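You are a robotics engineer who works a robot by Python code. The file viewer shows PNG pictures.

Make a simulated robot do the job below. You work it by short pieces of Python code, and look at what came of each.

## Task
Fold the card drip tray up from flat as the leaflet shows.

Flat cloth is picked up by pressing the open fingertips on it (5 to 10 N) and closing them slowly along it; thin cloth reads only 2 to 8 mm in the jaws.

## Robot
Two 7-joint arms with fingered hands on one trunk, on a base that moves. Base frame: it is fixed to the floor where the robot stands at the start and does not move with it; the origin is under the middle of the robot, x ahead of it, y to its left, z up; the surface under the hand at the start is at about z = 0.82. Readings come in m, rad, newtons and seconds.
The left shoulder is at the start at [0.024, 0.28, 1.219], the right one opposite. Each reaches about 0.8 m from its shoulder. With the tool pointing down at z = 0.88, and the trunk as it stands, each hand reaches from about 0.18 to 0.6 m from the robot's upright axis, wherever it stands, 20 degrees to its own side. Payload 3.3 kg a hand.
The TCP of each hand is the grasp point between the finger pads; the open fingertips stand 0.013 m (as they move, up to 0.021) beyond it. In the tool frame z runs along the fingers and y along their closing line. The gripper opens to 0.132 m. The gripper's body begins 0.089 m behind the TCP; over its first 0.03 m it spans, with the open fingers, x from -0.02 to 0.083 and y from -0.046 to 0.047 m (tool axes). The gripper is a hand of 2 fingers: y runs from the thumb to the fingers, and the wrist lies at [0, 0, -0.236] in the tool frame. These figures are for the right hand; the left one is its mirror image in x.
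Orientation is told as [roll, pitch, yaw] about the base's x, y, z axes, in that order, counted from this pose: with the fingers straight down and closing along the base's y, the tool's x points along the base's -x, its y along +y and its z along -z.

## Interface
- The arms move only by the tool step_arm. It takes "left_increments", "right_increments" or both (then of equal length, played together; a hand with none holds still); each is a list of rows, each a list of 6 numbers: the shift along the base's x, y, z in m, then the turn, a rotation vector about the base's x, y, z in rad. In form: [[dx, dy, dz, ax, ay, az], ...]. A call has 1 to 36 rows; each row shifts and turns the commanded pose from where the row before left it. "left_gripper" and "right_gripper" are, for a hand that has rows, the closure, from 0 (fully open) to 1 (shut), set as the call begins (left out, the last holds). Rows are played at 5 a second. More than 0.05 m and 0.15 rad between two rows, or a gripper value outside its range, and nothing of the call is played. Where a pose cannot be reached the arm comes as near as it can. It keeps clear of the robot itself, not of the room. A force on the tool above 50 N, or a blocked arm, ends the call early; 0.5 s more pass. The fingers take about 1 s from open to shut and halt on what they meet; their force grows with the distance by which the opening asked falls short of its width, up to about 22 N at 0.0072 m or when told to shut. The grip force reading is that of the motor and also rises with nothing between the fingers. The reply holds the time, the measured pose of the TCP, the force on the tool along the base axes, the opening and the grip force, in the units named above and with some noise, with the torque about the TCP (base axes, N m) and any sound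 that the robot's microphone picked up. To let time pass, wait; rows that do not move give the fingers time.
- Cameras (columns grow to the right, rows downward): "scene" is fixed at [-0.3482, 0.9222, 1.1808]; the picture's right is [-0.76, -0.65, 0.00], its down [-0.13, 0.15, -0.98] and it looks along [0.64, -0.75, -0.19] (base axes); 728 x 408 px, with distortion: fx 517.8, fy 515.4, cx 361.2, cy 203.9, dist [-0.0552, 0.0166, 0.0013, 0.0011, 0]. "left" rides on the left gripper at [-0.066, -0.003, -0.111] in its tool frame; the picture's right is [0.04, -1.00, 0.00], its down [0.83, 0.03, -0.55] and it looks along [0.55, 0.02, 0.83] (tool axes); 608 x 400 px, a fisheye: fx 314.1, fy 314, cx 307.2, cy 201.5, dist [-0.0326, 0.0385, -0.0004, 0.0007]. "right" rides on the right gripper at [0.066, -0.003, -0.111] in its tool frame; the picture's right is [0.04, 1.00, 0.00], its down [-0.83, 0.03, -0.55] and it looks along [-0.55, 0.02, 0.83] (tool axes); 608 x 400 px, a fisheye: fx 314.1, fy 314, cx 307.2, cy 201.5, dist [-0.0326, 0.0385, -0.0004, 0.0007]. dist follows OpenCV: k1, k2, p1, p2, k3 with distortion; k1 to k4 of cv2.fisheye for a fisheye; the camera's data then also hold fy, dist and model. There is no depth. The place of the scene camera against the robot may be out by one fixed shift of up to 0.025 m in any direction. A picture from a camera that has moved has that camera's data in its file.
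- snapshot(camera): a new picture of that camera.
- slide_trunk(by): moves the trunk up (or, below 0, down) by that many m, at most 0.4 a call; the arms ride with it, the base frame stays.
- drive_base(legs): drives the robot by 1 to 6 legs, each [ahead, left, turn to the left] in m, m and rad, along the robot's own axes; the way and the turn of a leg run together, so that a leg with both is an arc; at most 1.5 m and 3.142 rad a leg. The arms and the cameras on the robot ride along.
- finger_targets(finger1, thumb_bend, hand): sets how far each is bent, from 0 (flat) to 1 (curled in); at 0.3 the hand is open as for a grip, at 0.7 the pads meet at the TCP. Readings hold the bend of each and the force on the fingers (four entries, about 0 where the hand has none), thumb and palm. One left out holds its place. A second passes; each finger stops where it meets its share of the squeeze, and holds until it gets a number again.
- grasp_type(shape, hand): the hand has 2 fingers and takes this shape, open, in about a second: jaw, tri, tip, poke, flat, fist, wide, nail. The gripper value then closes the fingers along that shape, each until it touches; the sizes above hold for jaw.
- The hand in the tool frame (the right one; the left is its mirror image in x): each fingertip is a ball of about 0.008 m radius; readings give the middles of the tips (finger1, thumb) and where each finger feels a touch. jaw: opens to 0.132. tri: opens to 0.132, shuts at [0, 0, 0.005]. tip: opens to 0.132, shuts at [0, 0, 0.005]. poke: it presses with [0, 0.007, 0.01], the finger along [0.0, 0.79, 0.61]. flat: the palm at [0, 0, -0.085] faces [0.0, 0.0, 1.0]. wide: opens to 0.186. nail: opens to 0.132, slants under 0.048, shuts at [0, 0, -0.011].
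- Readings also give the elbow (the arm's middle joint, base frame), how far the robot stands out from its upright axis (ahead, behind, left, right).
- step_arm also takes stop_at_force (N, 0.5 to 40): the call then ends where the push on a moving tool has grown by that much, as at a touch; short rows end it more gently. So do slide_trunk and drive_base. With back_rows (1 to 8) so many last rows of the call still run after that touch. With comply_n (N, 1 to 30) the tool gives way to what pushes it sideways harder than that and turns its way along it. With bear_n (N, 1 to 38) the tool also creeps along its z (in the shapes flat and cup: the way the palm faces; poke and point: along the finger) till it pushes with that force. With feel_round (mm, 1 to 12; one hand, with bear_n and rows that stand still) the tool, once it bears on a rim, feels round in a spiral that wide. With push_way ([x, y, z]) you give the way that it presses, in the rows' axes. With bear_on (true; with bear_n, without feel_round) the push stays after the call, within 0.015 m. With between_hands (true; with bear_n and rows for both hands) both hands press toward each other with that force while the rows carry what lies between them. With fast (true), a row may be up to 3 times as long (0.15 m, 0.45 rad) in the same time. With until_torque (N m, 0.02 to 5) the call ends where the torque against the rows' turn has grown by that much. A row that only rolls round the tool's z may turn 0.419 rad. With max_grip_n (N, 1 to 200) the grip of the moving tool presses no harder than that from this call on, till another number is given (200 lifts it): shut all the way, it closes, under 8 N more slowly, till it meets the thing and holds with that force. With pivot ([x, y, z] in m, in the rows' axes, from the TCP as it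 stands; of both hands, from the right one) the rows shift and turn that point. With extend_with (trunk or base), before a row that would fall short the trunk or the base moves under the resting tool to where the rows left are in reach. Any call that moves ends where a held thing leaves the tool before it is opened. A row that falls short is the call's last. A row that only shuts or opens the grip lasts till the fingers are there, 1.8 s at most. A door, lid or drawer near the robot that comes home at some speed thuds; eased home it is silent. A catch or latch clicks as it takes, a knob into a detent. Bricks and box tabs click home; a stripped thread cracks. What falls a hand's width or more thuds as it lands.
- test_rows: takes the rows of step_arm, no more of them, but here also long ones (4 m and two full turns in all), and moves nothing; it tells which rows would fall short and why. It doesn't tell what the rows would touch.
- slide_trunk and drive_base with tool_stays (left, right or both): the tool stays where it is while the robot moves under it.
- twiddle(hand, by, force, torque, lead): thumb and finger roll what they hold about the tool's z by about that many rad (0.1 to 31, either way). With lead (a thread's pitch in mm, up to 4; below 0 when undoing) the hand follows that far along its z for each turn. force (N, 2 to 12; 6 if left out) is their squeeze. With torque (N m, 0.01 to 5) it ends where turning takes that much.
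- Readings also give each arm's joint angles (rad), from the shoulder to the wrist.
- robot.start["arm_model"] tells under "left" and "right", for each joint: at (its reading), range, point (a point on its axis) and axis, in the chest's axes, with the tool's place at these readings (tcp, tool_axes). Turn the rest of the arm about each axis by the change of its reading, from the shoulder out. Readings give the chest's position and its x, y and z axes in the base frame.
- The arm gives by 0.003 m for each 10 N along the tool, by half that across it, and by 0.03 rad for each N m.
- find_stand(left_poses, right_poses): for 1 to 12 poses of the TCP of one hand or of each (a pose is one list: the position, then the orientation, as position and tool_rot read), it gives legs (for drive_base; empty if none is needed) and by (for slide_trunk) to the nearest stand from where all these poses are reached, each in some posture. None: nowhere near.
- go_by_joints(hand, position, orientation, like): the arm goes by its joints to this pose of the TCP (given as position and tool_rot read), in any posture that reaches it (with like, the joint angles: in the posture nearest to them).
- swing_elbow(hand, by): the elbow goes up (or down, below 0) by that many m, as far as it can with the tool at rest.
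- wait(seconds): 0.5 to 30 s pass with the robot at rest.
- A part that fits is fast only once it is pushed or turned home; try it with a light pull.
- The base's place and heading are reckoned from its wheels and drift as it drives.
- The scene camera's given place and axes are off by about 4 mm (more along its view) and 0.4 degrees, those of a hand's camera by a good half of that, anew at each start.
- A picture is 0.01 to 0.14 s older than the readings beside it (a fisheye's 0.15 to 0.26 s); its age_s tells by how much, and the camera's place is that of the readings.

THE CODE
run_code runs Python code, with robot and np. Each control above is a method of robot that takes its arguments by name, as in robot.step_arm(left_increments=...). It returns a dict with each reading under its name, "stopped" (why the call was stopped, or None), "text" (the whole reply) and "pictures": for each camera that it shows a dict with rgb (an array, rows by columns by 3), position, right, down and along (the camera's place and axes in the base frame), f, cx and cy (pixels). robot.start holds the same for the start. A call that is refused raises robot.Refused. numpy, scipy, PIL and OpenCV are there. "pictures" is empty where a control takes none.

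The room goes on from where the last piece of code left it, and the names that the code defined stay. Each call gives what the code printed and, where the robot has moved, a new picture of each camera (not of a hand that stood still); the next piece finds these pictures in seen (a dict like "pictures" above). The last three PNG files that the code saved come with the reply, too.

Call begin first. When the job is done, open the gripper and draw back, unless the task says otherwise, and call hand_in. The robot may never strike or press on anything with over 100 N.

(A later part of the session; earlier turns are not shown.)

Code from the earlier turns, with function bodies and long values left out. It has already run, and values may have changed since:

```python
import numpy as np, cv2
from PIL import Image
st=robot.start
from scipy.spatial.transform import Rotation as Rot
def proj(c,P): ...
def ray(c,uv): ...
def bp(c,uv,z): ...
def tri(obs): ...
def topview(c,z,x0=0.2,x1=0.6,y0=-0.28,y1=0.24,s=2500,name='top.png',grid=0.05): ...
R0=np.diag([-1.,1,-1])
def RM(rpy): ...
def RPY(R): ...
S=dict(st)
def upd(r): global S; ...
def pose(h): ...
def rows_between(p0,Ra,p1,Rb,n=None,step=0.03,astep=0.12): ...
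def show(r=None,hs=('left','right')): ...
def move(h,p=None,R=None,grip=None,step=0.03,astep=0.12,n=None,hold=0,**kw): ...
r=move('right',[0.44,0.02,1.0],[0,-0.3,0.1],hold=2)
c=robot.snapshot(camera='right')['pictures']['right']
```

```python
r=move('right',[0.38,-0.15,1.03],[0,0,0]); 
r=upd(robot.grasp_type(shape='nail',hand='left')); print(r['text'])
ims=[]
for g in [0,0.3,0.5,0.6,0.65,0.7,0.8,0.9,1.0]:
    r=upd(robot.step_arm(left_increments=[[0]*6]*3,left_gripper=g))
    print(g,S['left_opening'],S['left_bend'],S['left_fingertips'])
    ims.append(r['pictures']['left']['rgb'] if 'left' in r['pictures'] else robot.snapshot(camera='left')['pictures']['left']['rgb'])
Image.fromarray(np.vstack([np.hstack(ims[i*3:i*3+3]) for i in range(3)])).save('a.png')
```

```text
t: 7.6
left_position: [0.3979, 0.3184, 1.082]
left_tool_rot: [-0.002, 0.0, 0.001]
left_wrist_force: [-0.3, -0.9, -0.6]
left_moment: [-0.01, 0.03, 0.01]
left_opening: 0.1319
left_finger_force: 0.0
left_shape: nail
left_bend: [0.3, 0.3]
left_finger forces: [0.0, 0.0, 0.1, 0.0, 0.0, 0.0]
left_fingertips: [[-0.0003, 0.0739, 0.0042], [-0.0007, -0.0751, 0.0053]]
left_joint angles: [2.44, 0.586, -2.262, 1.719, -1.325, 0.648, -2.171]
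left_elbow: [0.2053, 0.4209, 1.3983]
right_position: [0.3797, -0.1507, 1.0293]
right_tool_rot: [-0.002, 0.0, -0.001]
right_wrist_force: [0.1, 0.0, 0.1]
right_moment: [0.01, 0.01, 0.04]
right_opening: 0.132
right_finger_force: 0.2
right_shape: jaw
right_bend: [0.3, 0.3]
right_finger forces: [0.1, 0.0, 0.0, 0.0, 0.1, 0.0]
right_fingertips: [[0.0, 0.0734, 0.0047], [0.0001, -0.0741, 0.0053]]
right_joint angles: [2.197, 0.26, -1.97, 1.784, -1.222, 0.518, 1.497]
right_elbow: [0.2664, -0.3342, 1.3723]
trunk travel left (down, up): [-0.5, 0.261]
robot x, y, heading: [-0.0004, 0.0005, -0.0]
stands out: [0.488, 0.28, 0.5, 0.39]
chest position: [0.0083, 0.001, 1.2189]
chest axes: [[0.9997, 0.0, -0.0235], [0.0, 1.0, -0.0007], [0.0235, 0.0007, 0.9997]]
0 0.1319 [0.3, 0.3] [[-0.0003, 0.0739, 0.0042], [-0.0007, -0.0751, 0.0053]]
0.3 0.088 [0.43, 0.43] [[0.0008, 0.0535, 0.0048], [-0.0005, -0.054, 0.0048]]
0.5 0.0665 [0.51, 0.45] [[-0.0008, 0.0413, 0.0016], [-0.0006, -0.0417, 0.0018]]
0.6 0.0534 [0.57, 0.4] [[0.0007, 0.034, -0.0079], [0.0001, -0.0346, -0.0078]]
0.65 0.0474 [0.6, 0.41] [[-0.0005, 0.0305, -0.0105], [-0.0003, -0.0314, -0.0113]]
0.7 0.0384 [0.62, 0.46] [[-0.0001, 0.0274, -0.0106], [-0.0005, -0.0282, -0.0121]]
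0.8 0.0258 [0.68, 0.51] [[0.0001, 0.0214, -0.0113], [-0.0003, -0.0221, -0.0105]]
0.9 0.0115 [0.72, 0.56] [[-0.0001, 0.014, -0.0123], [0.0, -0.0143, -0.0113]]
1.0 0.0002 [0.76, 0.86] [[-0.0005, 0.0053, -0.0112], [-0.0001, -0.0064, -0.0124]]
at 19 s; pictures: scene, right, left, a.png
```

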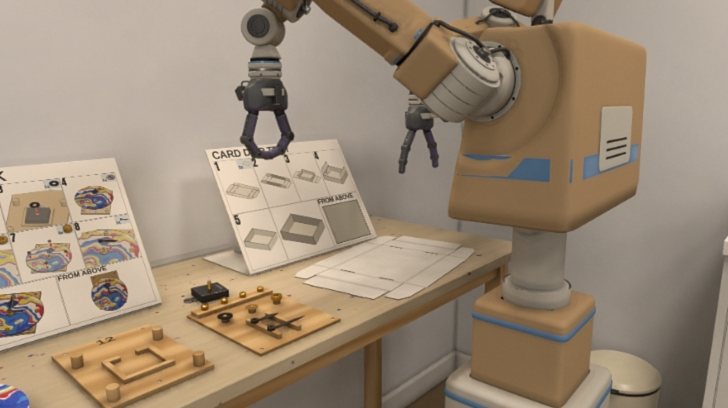

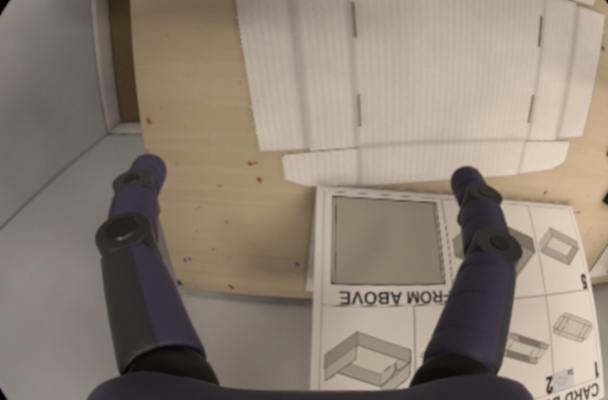

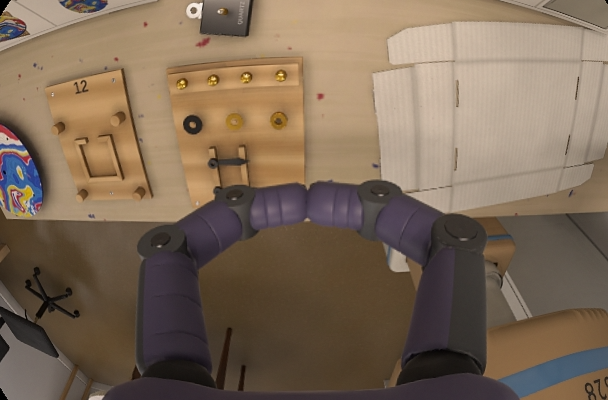

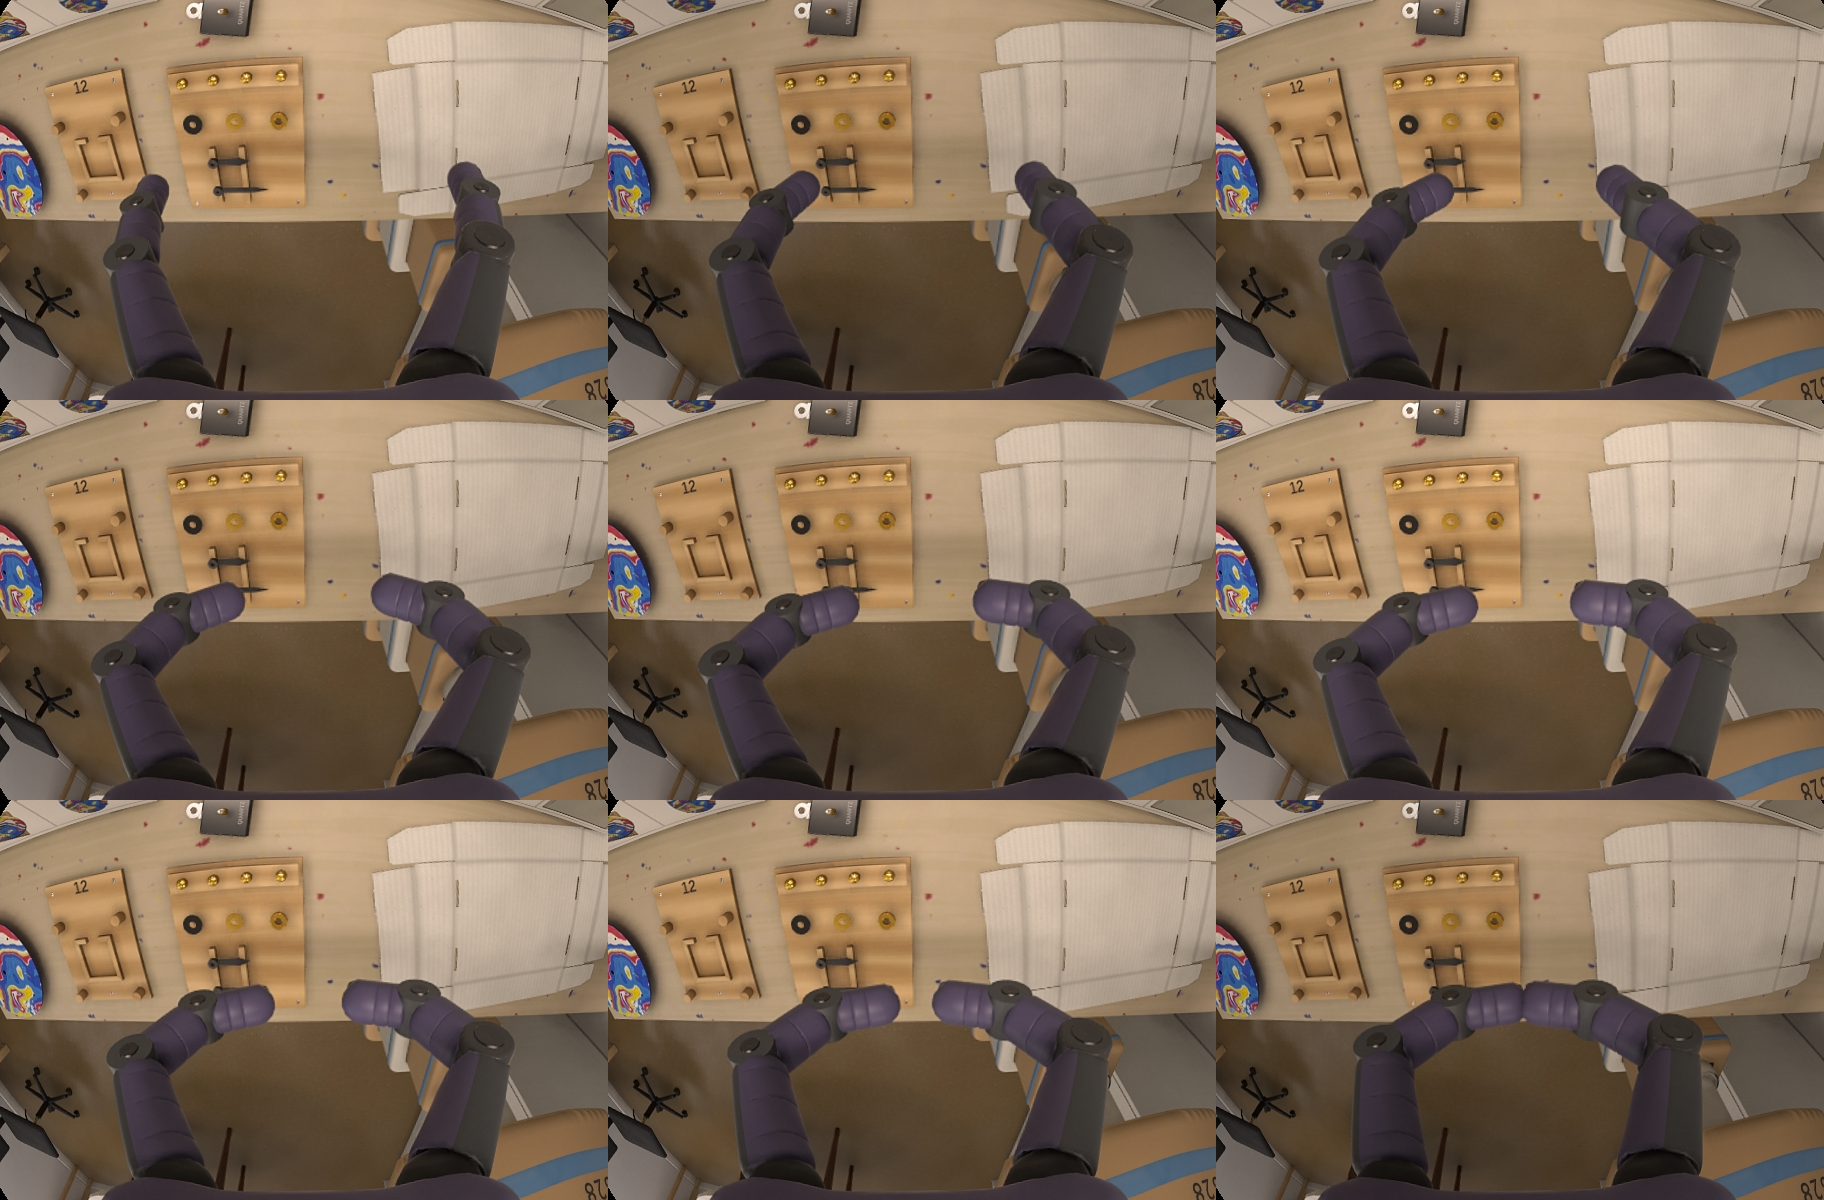

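```python
ims=[]
def lab(im,t):
    im=im.copy();cv2.putText(im,t,(10,30),0,0.9,(255,0,0),2);return im
for sh,gs in [('jaw',[0.5,0.8,1.0]),('tip',[0.8,1.0]),('poke',[None]),('flat',[None]),('fist',[None]),('wide',[0])]:
    r=upd(robot.grasp_type(shape=sh,hand='left'))
    for g in gs:
        if g is not None: r=upd(robot.step_arm(left_increments=[[0]*6]*3,left_gripper=g))
        else: upd(robot.wait(seconds=0.5))
        print(sh,g,S['left_opening'],S['left_bend'],S['left_fingertips'])
        ims.append(lab(robot.snapshot(camera='left')['pictures']['left']['rgb'],f'{sh} {g}'))
Image.fromarray(np.vstack([np.hstack(ims[i*3:i*3+3]) for i in range(3)])).save('a.png')
r=upd(robot.grasp_type(shape='jaw',hand='left'))
```

```text
jaw 0.5 0.0658 [0.5, 0.5] [[0.0002, 0.0406, 0.0048], [0.0001, -0.0419, 0.0047]]
jaw 0.8 0.0259 [0.62, 0.62] [[0.0, 0.0211, 0.0052], [0.0001, -0.0204, 0.0049]]
jaw 1.0 0.0 [0.71, 0.7] [[0.0001, 0.0057, 0.0049], [0.0003, -0.0044, 0.0036]]
tip 0.8 0.0255 [0.62, 0.62] [[0.0005, 0.0213, 0.0054], [0.0005, -0.0217, 0.0046]]
tip 1.0 0.0 [0.71, 0.7] [[0.0002, 0.0059, 0.0048], [-0.0003, -0.0039, 0.004]]
poke None 0.0 [0.81, 0.33] [[-0.0002, 0.0109, -0.0335], [0.0, -0.0009, 0.0047]]
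flat None 0.0 [0.51, 0.3] [[-0.0004, 0.0316, 0.0161], [0.0004, 0.0215, 0.0023]]
fist None 0.0 [0.73, 0.66] [[0.0002, -0.0024, 0.0075], [0.0, -0.008, 0.0003]]
wide 0 0.1853 [0.03, 0.0] [[0.0001, 0.1018, -0.012], [-0.0003, -0.1013, -0.0153]]
at 38 s; pictures: scene, left, a.png
```

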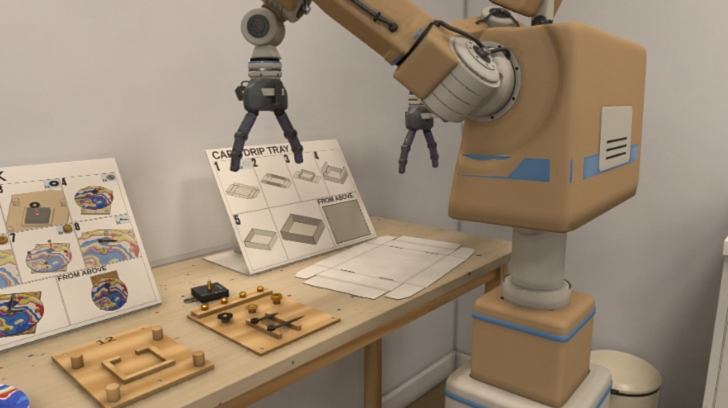

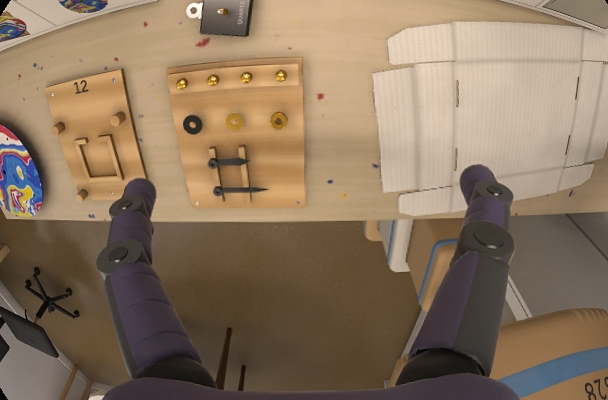

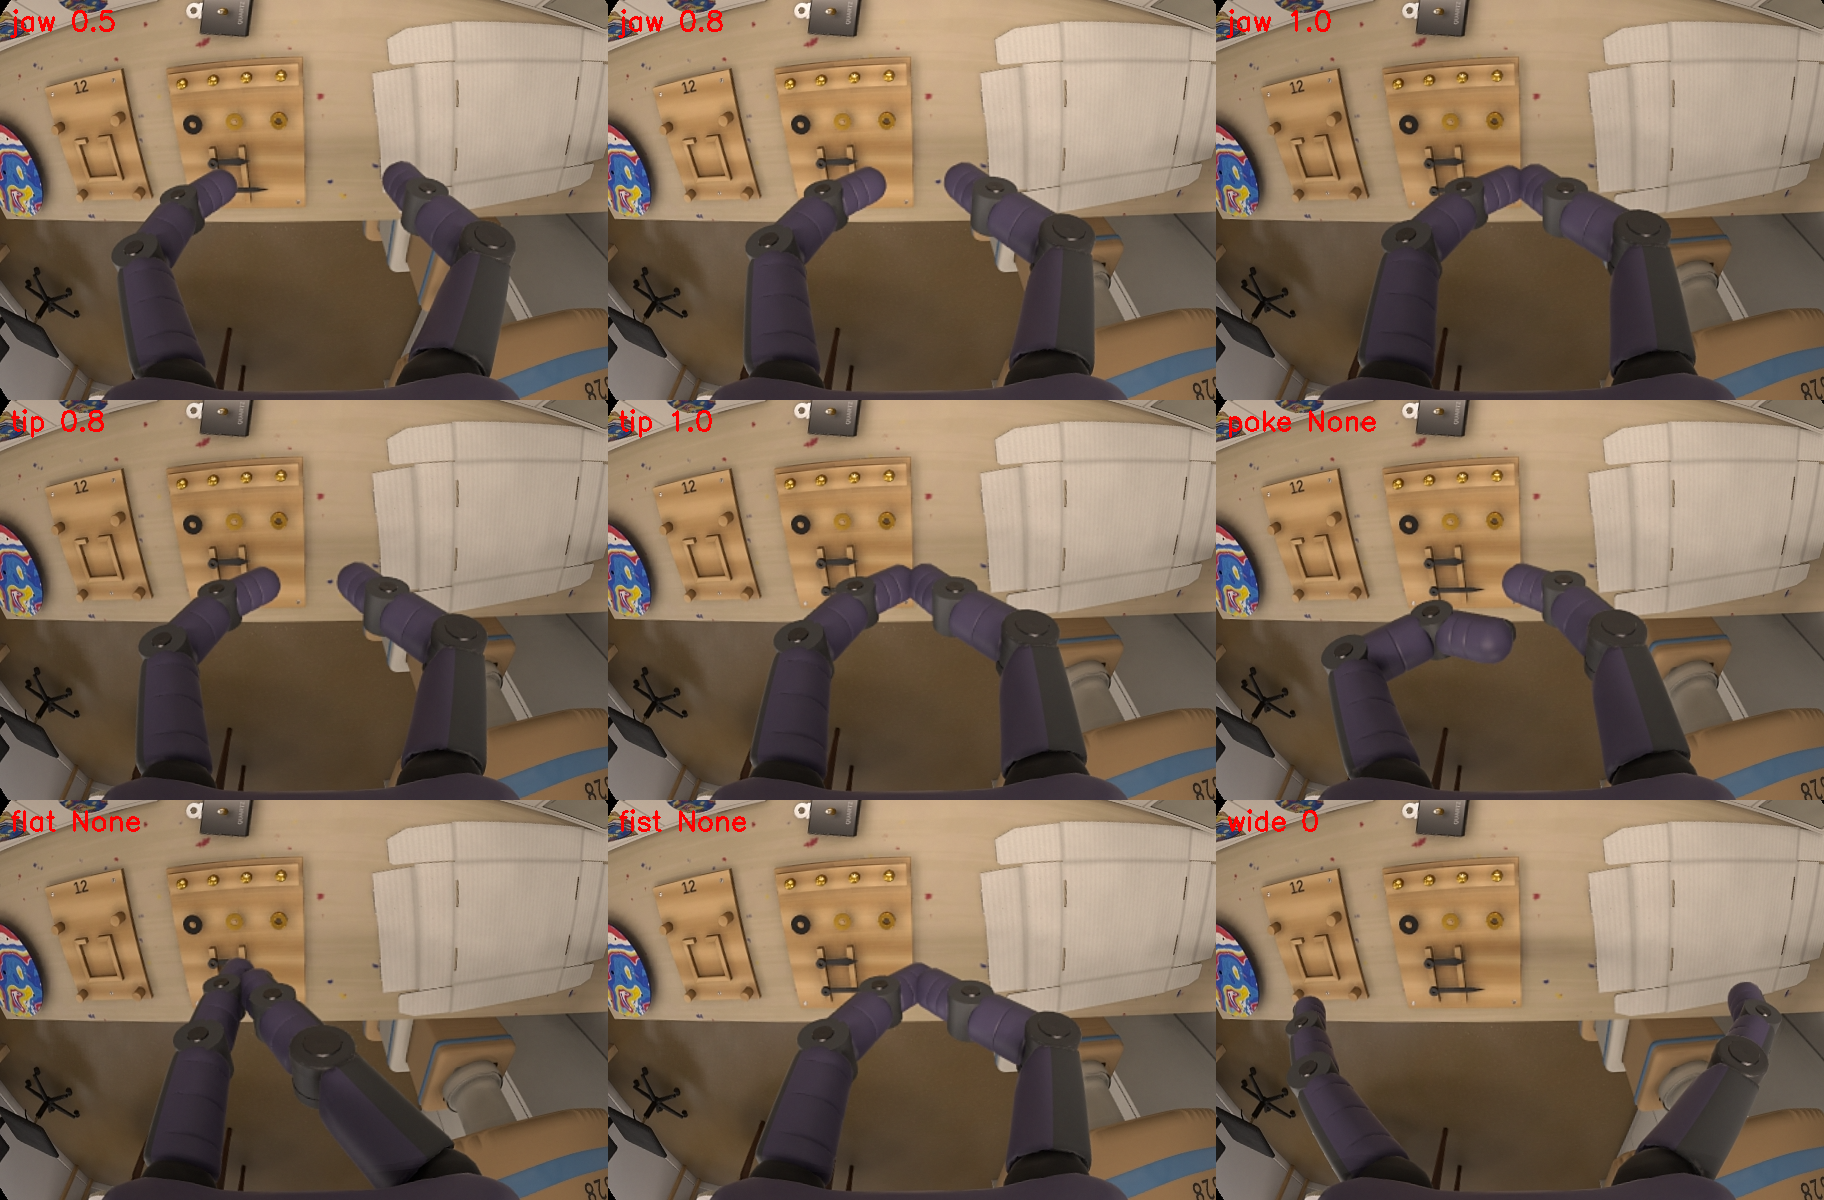

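```python
cl=robot.snapshot(camera='left')['pictures']['left']
def tool_bp(c,h,uv,xt):
    p,R=pose(h); o=R.T@(c['position']-p); d=R.T@ray(c,uv); t=(xt-o[0])/d[0]; return o+t*d
for nm,pts in {'jaw1':[(1405-1216,236),(1463-1216,186),(1566-1216,187),(1640-1216,222)],'jaw.5':[(128,247),(180,193),(427,188),(488,234)],'nail1':[(1378-1216,1037-800),(1451-1216,995-800),(1597-1216,991-800),(1676-1216,1028-800)],'open':[(126,250),(138,201),(481,187),(488,237)],'flat':[(197,1033-800),(220,984-800),(272,993-800),(322,1047-800)]}.items():
    print(nm,[np.round(tool_bp(cl,'left',q,-0.011)[1:],3).tolist() for q in pts])
r=move('right',[0.36,-0.2,1.03],[0,0,0])
r=move('left',[0.33,0.17,0.93],[0,0,0],grip=0,hold=2); show(r)
v1=robot.snapshot(camera='left')['pictures']['left']
Image.fromarray(v1['rgb']).resize((1520,1000),Image.LANCZOS).save('a.png')
```

```text
jaw1 [[0.034, -0.045], [0.02, -0.018], [-0.015, -0.021], [-0.035, -0.042]]
jaw.5 [[0.053, -0.051], [0.045, -0.021], [-0.042, -0.024], [-0.053, -0.05]]
nail1 [[0.043, -0.046], [0.024, -0.024], [-0.025, -0.025], [-0.045, -0.046]]
open [[0.053, -0.052], [0.062, -0.025], [-0.064, -0.024], [-0.053, -0.051]]
flat [[0.031, -0.044], [0.031, -0.016], [0.011, -0.024], [-0.005, -0.051]]
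stopped: None t 43.0
left p [0.3318 0.1712 0.929 ] rot [-0.002  0.     0.001] F [-0.5, -0.5, -0.7] M [0.02, -0.01, 0.04] open 0.1319 ff [0.1, 0.0, 0.1, 0.0, 0.1, 0.0]
right p [ 0.358  -0.2023  1.0297] rot [ 0.     0.    -0.001] F [0.2, 0.1, 0.2] M [0.03, 0.02, 0.0] open 0.132 ff [0.0, 0.1, 0.1, 0.0, 0.1, 0.0]
at 43 s; pictures: scene, right, left, a.png
```

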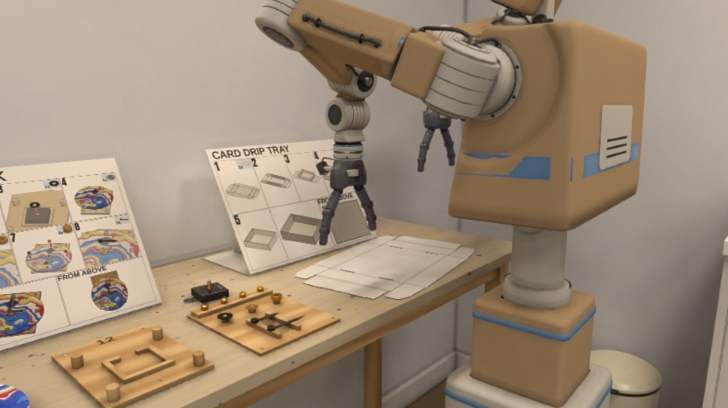

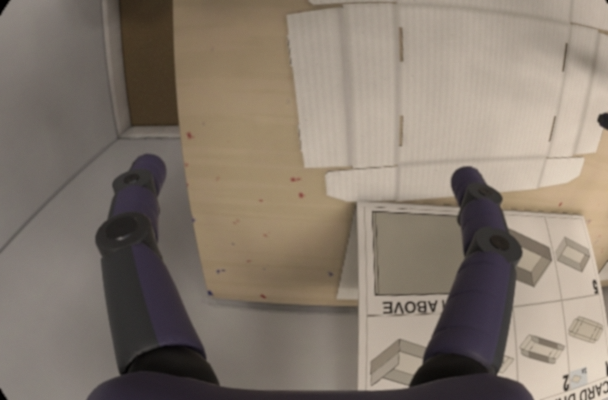

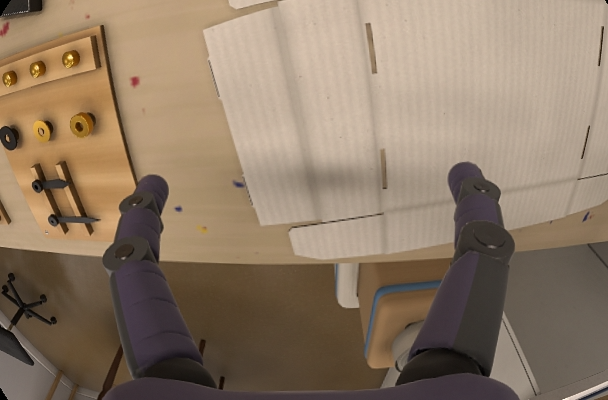

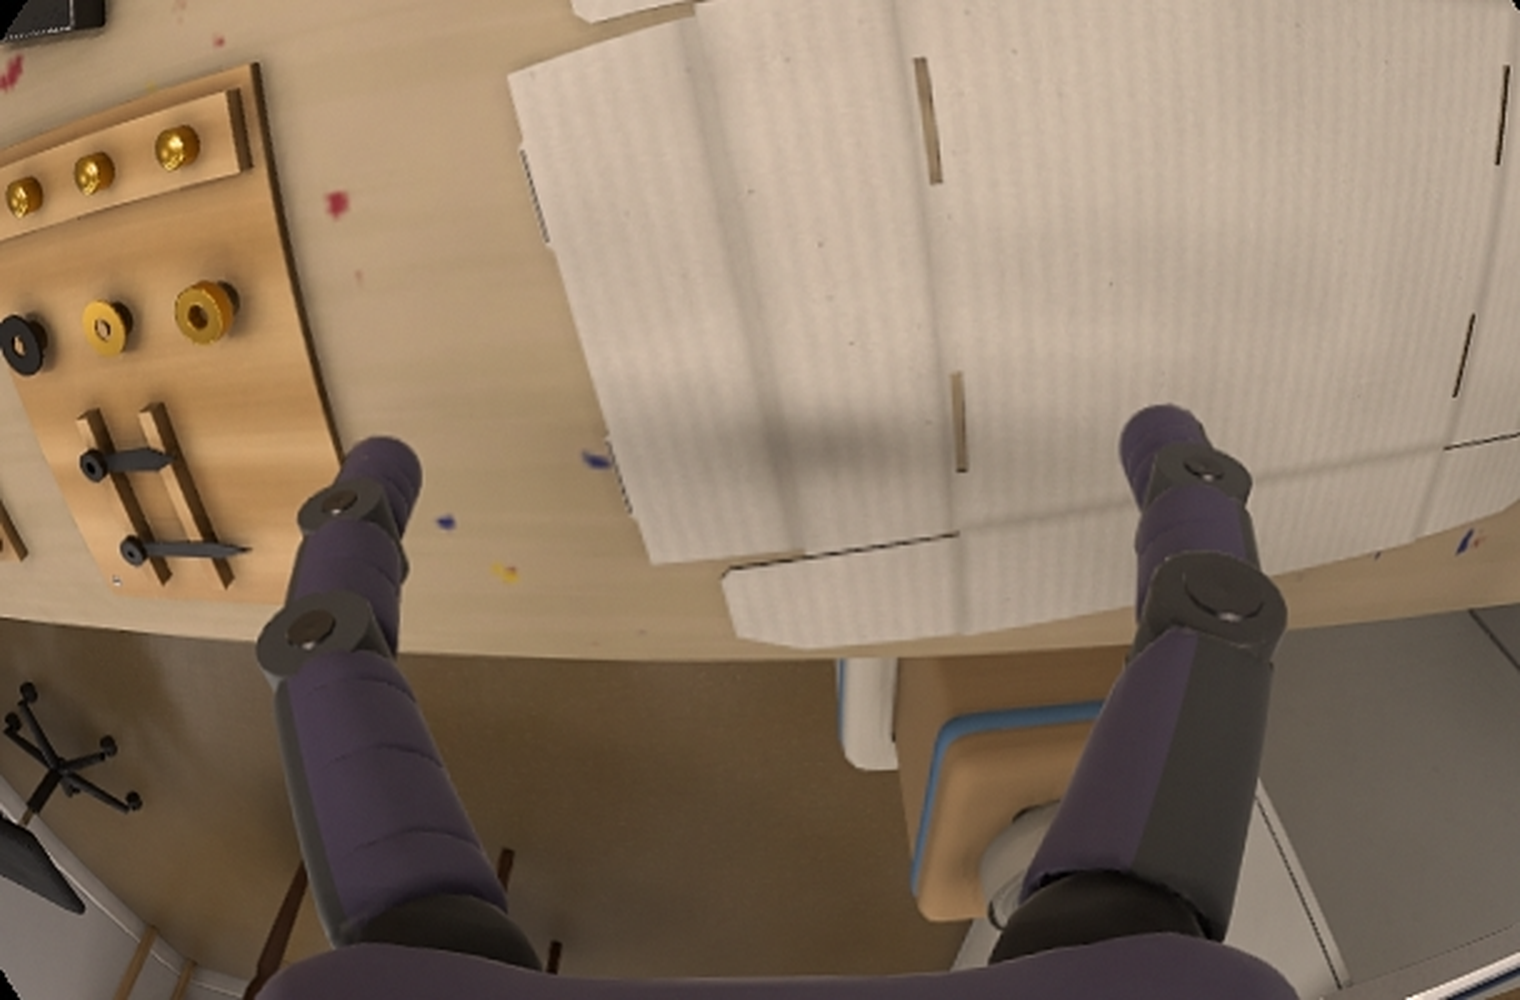

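```python
def tips(h):
    p,R=pose(h); return [p+R@np.array(t) for t in S[h+'_fingertips']]
def probe(h,xy,z0=0.85,dz=0.03,f=3):
    move(h,[xy[0],xy[1],z0],[0,0,0],grip=1.0,hold=1)
    r=upd(robot.step_arm(**{h+'_increments':[[0,0,-0.0015,0,0,0]]*int(dz/0.0015)},stop_at_force=f))
    r2=upd(robot.wait(seconds=0.6))
    print(xy,r['stopped'],S[h+'_position'],S[h+'_wrist_force'],np.round(tips(h),4).tolist(),S[h+'_finger forces'])
    p,_=pose(h); move(h,p+[0,0,0.02])
upd(robot.step_arm(left_increments=[[0]*6]*2,left_gripper=1.0))
probe('left',(0.33,0.262),z0=0.855,dz=0.04)
```

```text
(0.33, 0.262) stopped in row 16 (left hand): the force on the tool changed by as much as was asked; the commanded pose now lies on the row's line, as far along as the tool got [0.3279, 0.2625, 0.8341] [0.3, 0.6, -0.2] [[0.3279, 0.2667, 0.8288], [0.3276, 0.2573, 0.8299]] [0.1, 0.1, 0.0, 0.0, 0.0, 0.0]
at 55 s; pictures: scene, left
```

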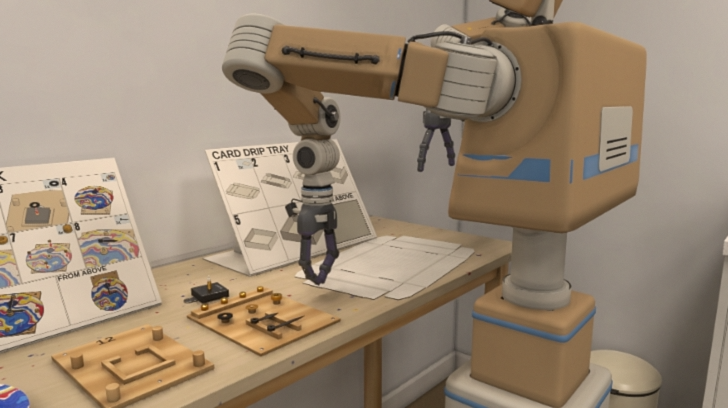

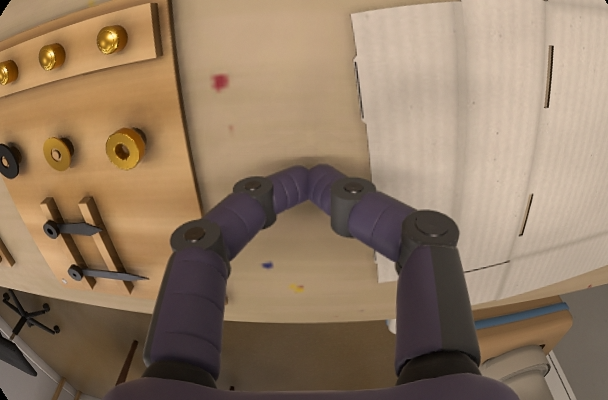

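```python
r=move('left',[0.33,0.30,1.0],[0,0,0],grip=0)
print(robot.test_rows(left_increments=rows_between(*pose('left'),[0.25,0.5,1.05],RM([0,0.4,0])))['text'])
r=move('left',[0.25,0.5,1.05],[0,0.4,0],hold=2); show(r)
vb=robot.snapshot(camera='left')['pictures']['left']
Image.fromarray(vb['rgb'][::-1,::-1]).resize((1520,1000),Image.LANCZOS).save('a.png')
topview(vb,0.0,x0=-1.3,x1=0.6,y0=-1.2,y1=1.0,s=500,name='b.png',grid=0.2)
```

```text
left hand would fall short: row 6, 7, 8 (row 6: joint 3, 5 at its end (1 is at the shoulder); short by 0.021 m and 0.035 rad; another posture of the arm reaches the last pose; with extend_with the robot looks for a place from which the rows are in reach)
left fingertips at the last pose, as now bent (base frame): [[0.248, 0.571, 1.046], [0.247, 0.424, 1.046]]
stopped: None t 59.3
left p [0.2766 0.4284 1.0328] rot [-0.001  0.261  0.001] F [-0.2, -0.6, -1.0] M [0.03, 0.0, -0.03] open 0.1311 ff [0.0, 0.0, 0.0, 0.0, 0.0, 0.0]
right p [ 0.359  -0.2001  1.0319] rot [-0.002  0.    -0.001] F [-0.6, -0.5, 0.0] M [0.01, -0.01, 0.01] open 0.132 ff [0.0, 0.0, 0.0, 0.0, 0.1, 0.0]
at 59 s; pictures: scene, left, a.png, b.png
```

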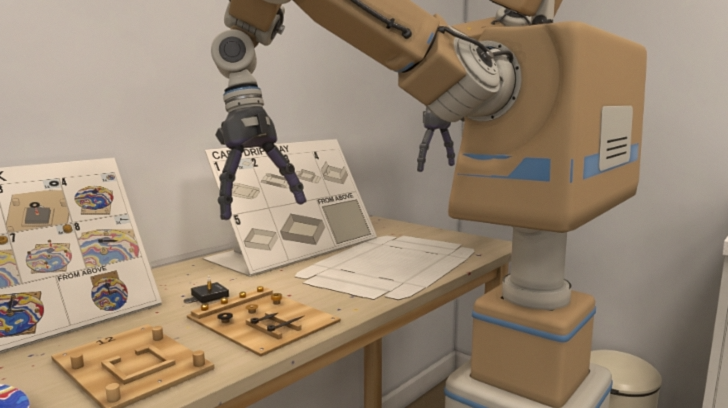

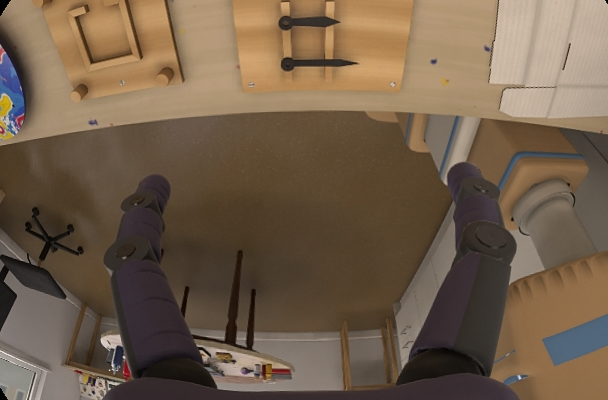

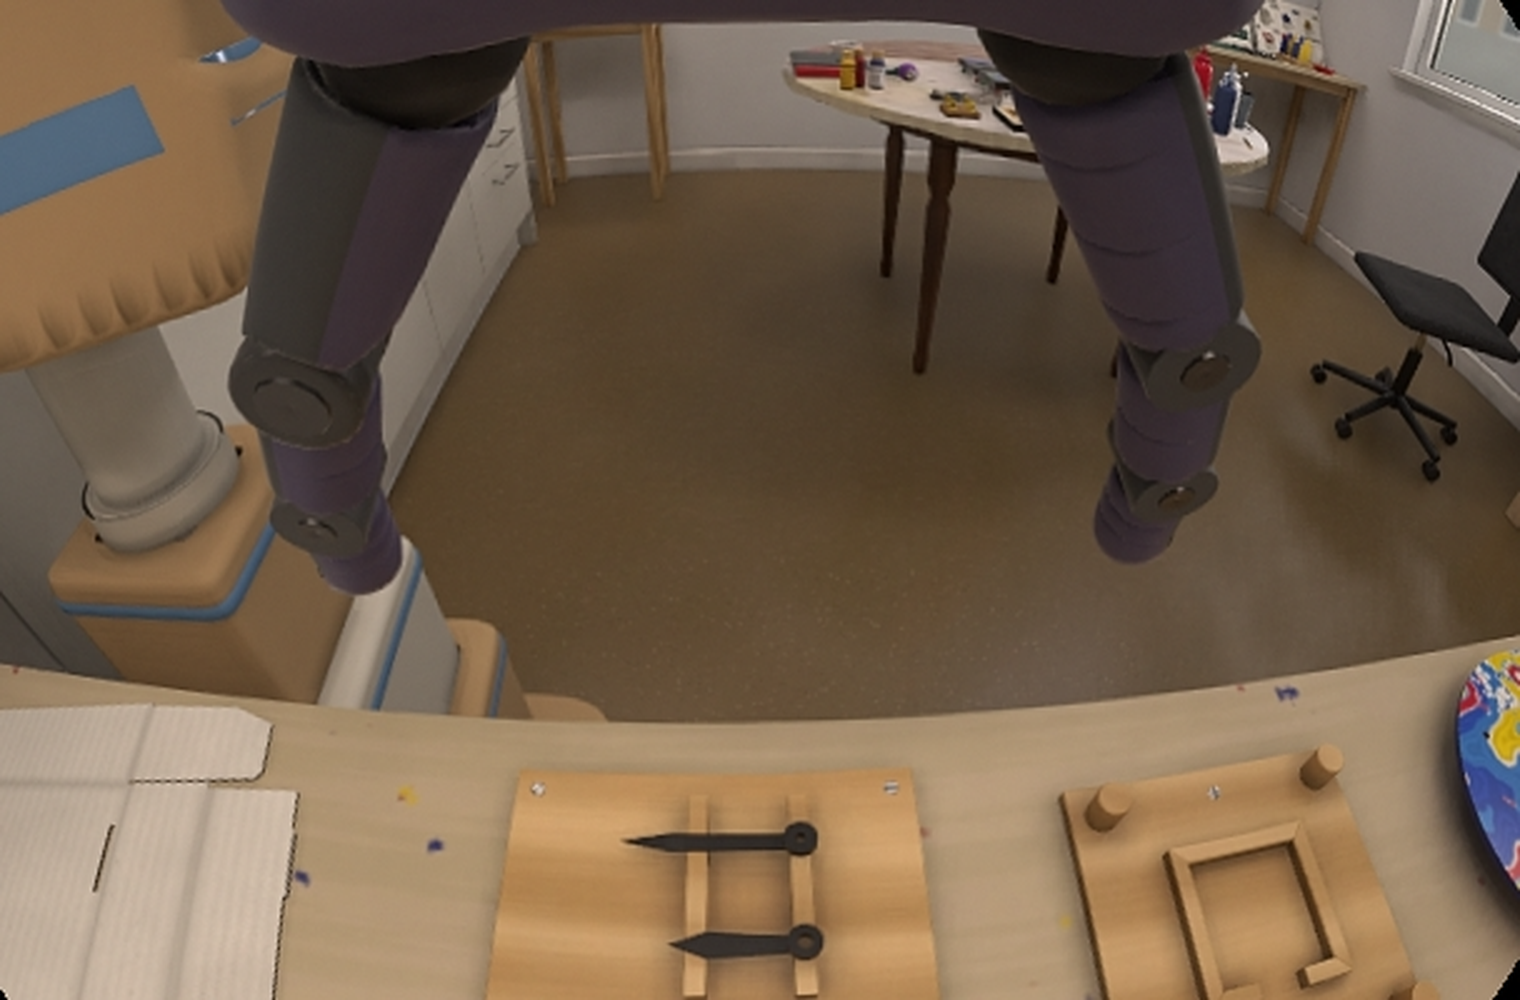

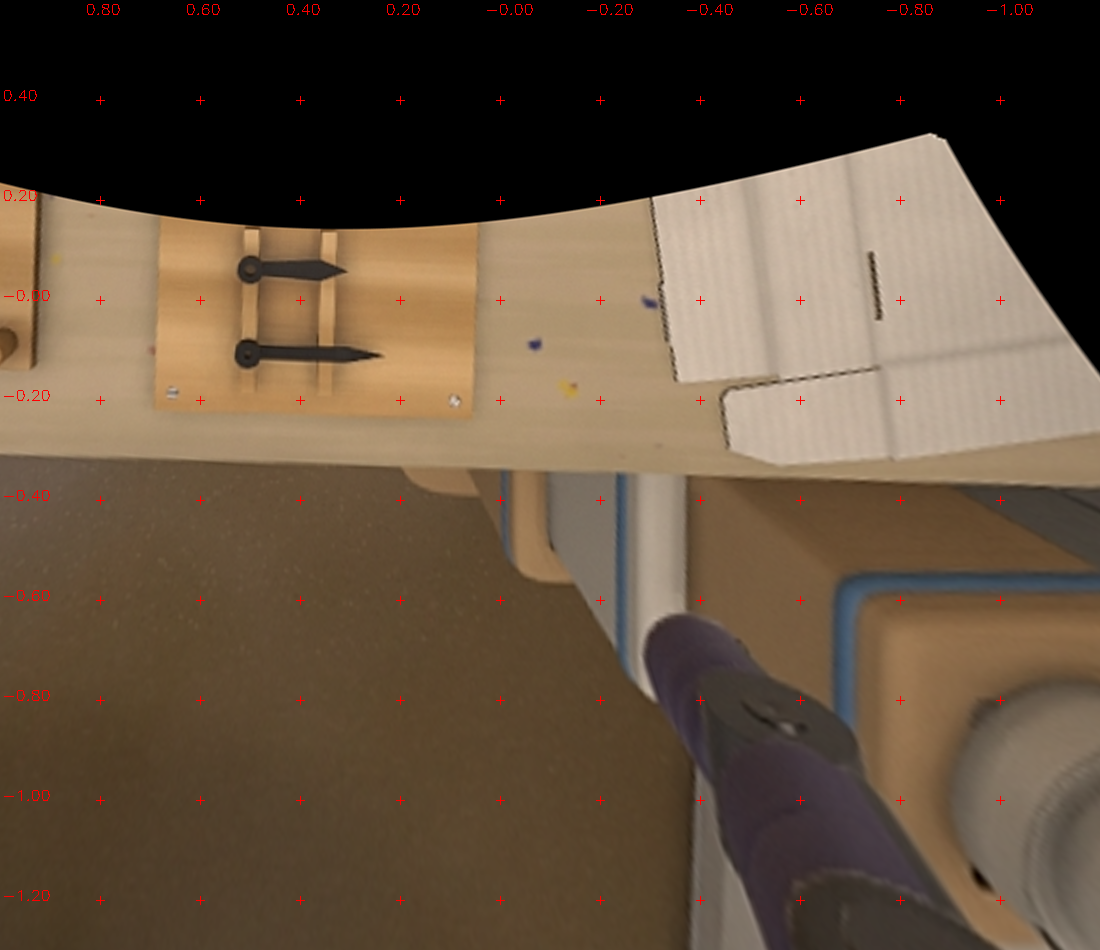

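```python
cr=st['pictures']['right']; c0=st['pictures']['left']
print('room corner floor',bp(cr,(112,122),0.0),bp(cr,(109,60),0.0))
print('table corner far right',bp(cr,(181,282),0.82),'right edge',bp(cr,(135,60),0.82),'far edge',bp(cr,(300,293),0.82))
print('table front',bp(c0,(300,242),0.82),bp(c0,(572,229),0.82),bp(c0,(450,238),0.82))
print('leaflet top', tri([(st['pictures']['scene'],(205.5,149.5)),(cr,(601,393))]))
print('leaflet bottom', bp(cr,(312.5,180.5),0.823), bp(cr,(568,201),0.823))
print('board edge',bp(v1,(103,25),0.83),bp(v1,(134,180),0.83))
# arm model
AM=st['arm_model']
def fk(h,q,chest=None):
    m=AM[h]; R=np.eye(3); t=np.zeros(3); pts=[];axs=[]
    for i in range(7):
        p=R@np.array(m['point'][i])+t; a=R@np.array(m['axis'][i]); a/=np.linalg.norm(a)
        pts.append(p);axs.append(a)
        Ri=Rot.from_rotvec(a*(q[i]-m['at'][i])).as_matrix()
        R=Ri@R; t=Ri@(t-p)+p
    p=R@np.array(m['tcp'])+t; Rt=R@np.array(m['tool_axes']).T
    cp=np.array(S['chest position']) if chest is None else np.array(chest); CA=np.array(S['chest axes']).T
    return cp+CA@p,CA@Rt,[cp+CA@x for x in pts],[CA@x for x in axs]
for h in ('left','right'):
    p,R,pts,_=fk(h,S[h+'_joint angles']); print(h,p,RPY(R),pose(h)[0],np.round(pts,3))
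```

```text
room corner floor [ 0.69647751 -0.98826028  0.        ] [ 0.42276035 -0.94996801  0.        ]
table corner far right [ 0.70720373 -0.34567975  0.82      ] right edge [ 0.35220208 -0.34137082  0.82      ] far edge [ 0.71437684 -0.14406804  0.82      ]
table front [0.17669925 0.23250855 0.82      ] [ 0.16064295 -0.33575158  0.82      ] [ 0.16818505 -0.02315454  0.82      ]
leaflet top (array([0.65905206, 0.27318533, 1.08289878]), [array([-0.4, -2.6]), array([-1.6, -3.6])])
leaflet bottom [ 0.50336097 -0.13445236  0.823     ] [0.51521694 0.29076142 0.823     ]
board edge [0.41499922 0.31241324 0.83      ] [0.28518738 0.31898398 0.83      ]
left [0.27266776 0.42687617 1.03475616] [-0.00126554  0.25647436  0.00089316] [0.2766 0.4284 1.0328] [[0.023 0.215 1.22 ]
 [0.023 0.281 1.219]
 [0.054 0.349 1.265]
 [0.153 0.497 1.368]
 [0.32  0.395 1.325]
 [0.333 0.427 1.263]
 [0.319 0.427 1.21 ]]
right [ 0.354172   -0.20076888  1.03288054] [-0.00116333 -0.0044228  -0.00069179] [ 0.359  -0.2001  1.0319] [[ 0.023 -0.214  1.22 ]
 [ 0.023 -0.28   1.22 ]
 [ 0.086 -0.316  1.268]
 [ 0.248 -0.379  1.378]
 [ 0.32  -0.198  1.332]
 [ 0.353 -0.2    1.269]
 [ 0.353 -0.201  1.214]]
at 59 s; pictures: none, as the robot has not moved
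```

```python
def ori(z,y):
    z=np.array(z,float);z/=np.linalg.norm(z);y=np.array(y,float);y=y-z*(y@z);y/=np.linalg.norm(y)
    return np.stack([np.cross(y,z),y,z],1)
r=move('left',[0.40,0.25,1.0],[0,0,0])
r=upd(robot.drive_base(legs=[[-0.12,0,0]])); print(r['stopped'],S['robot x, y, heading']); show(r)
RL=ori([0,-0.3,-1],[-1,0,0]); RR=ori([0,0.3,-1],[-1,0,0])
print(robot.test_rows(left_increments=rows_between(*pose('left'),[0.33,0.14,0.95],RL,n=20),right_increments=rows_between(*pose('right'),[0.33,-0.14,0.95],RR,n=20))['text'])
```

```text
None [-0.1155, -0.0016, 0.0]
stopped: None t 63.3
left p [0.2859 0.2484 0.9978] rot [ 0.002  0.004 -0.001] F [0.2, 0.3, -0.4] M [-0.01, -0.01, -0.02] open 0.1311 ff [0.1, 0.0, 0.0, 0.0, 0.0, 0.0]
right p [ 0.2439 -0.1993  1.0291] rot [-0.002  0.003 -0.002] F [0.1, 0.5, 0.2] M [-0.04, -0.01, 0.03] open 0.132 ff [0.1, 0.0, 0.1, 0.1, 0.1, 0.1]
every row is in reach
left fingertips at the last pose, as now bent (base frame): [[0.254, 0.14, 0.946], [0.401, 0.14, 0.946]]
right fingertips at the last pose, as now bent (base frame): [[0.253, -0.139, 0.945], [0.401, -0.139, 0.945]]
at 63 s; pictures: scene, right, left
```

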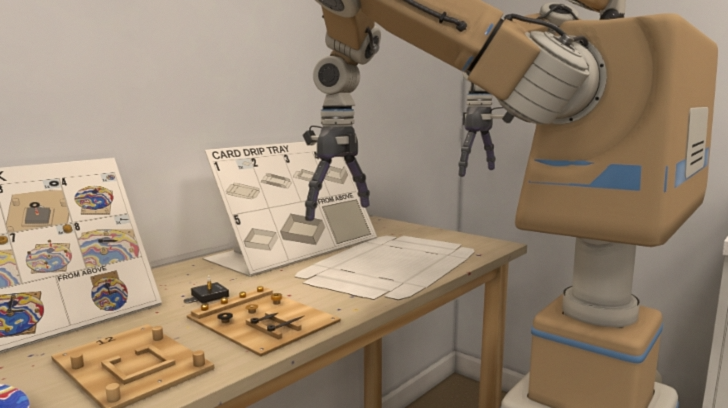

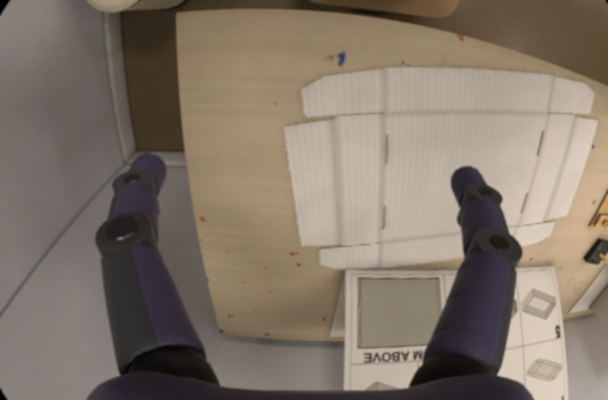

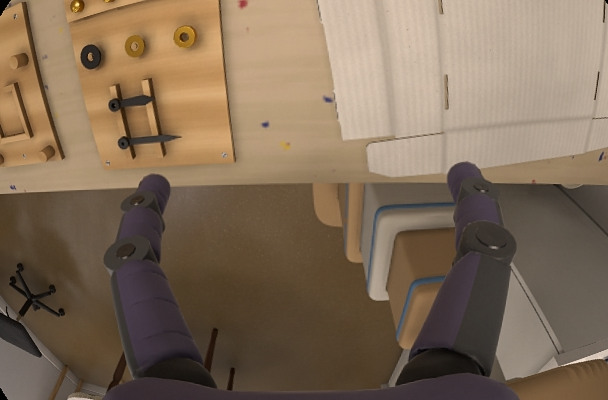

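```python
def move2(pl,Rl,pr,Rr,gl=None,gr=None,step=0.03,astep=0.12,hold=0,**kw):
    n=max(len(rows_between(*pose('left'),pl,Rl,None,step,astep)),len(rows_between(*pose('right'),pr,Rr,None,step,astep)))
    L=rows_between(*pose('left'),pl,Rl,n)+[[0]*6]*hold; Rr_=rows_between(*pose('right'),pr,Rr,n)+[[0]*6]*hold
    for i in range(0,len(L),36):
        a=dict(left_increments=L[i:i+36],right_increments=Rr_[i:i+36])
        if gl is not None:a['left_gripper']=gl
        if gr is not None:a['right_gripper']=gr
        r=upd(robot.step_arm(**a,**kw))
        if r['stopped']:break
    return r
def snap(n): return robot.snapshot(camera=n)['pictures'][n]
RLv=ori([0,0.15,-1],[-1,0,0]); RRv=ori([0,-0.15,-1],[-1,0,0])
r=move2([0.33,0.12,0.98],RLv,[0.33,-0.14,0.98],RRv,gl=0,gr=0,hold=2); show(r)
print(S['left_joint angles'],S['right_joint angles'])
vl=snap('left');vr=snap('right')
topview(vl,0.822,x0=0.14,x1=0.54,name='a.png');topview(vr,0.822,x0=0.14,x1=0.54,name='b.png')
```

```text
stopped: None t 67.3
left p [0.3286 0.1209 0.98  ] rot [ 0.002 -0.152  1.571] F [0.9, -0.2, 0.1] M [0.03, -0.03, 0.0] open 0.1311 ff [0.1, 0.0, 0.0, 0.0, 0.0, 0.0]
right p [ 0.3276 -0.1418  0.9807] rot [0.003 0.145 1.571] F [0.6, 0.5, 0.4] M [0.0, 0.01, -0.02] open 0.132 ff [0.0, 0.1, 0.1, 0.0, 0.0, 0.0]
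[2.03, -0.136, -2.169, 1.185, -1.285, 0.599, -0.335] [2.098, -0.079, -2.267, 1.312, -1.145, 0.635, -0.26]
at 67 s; pictures: scene, right, left, a.png, b.png
```

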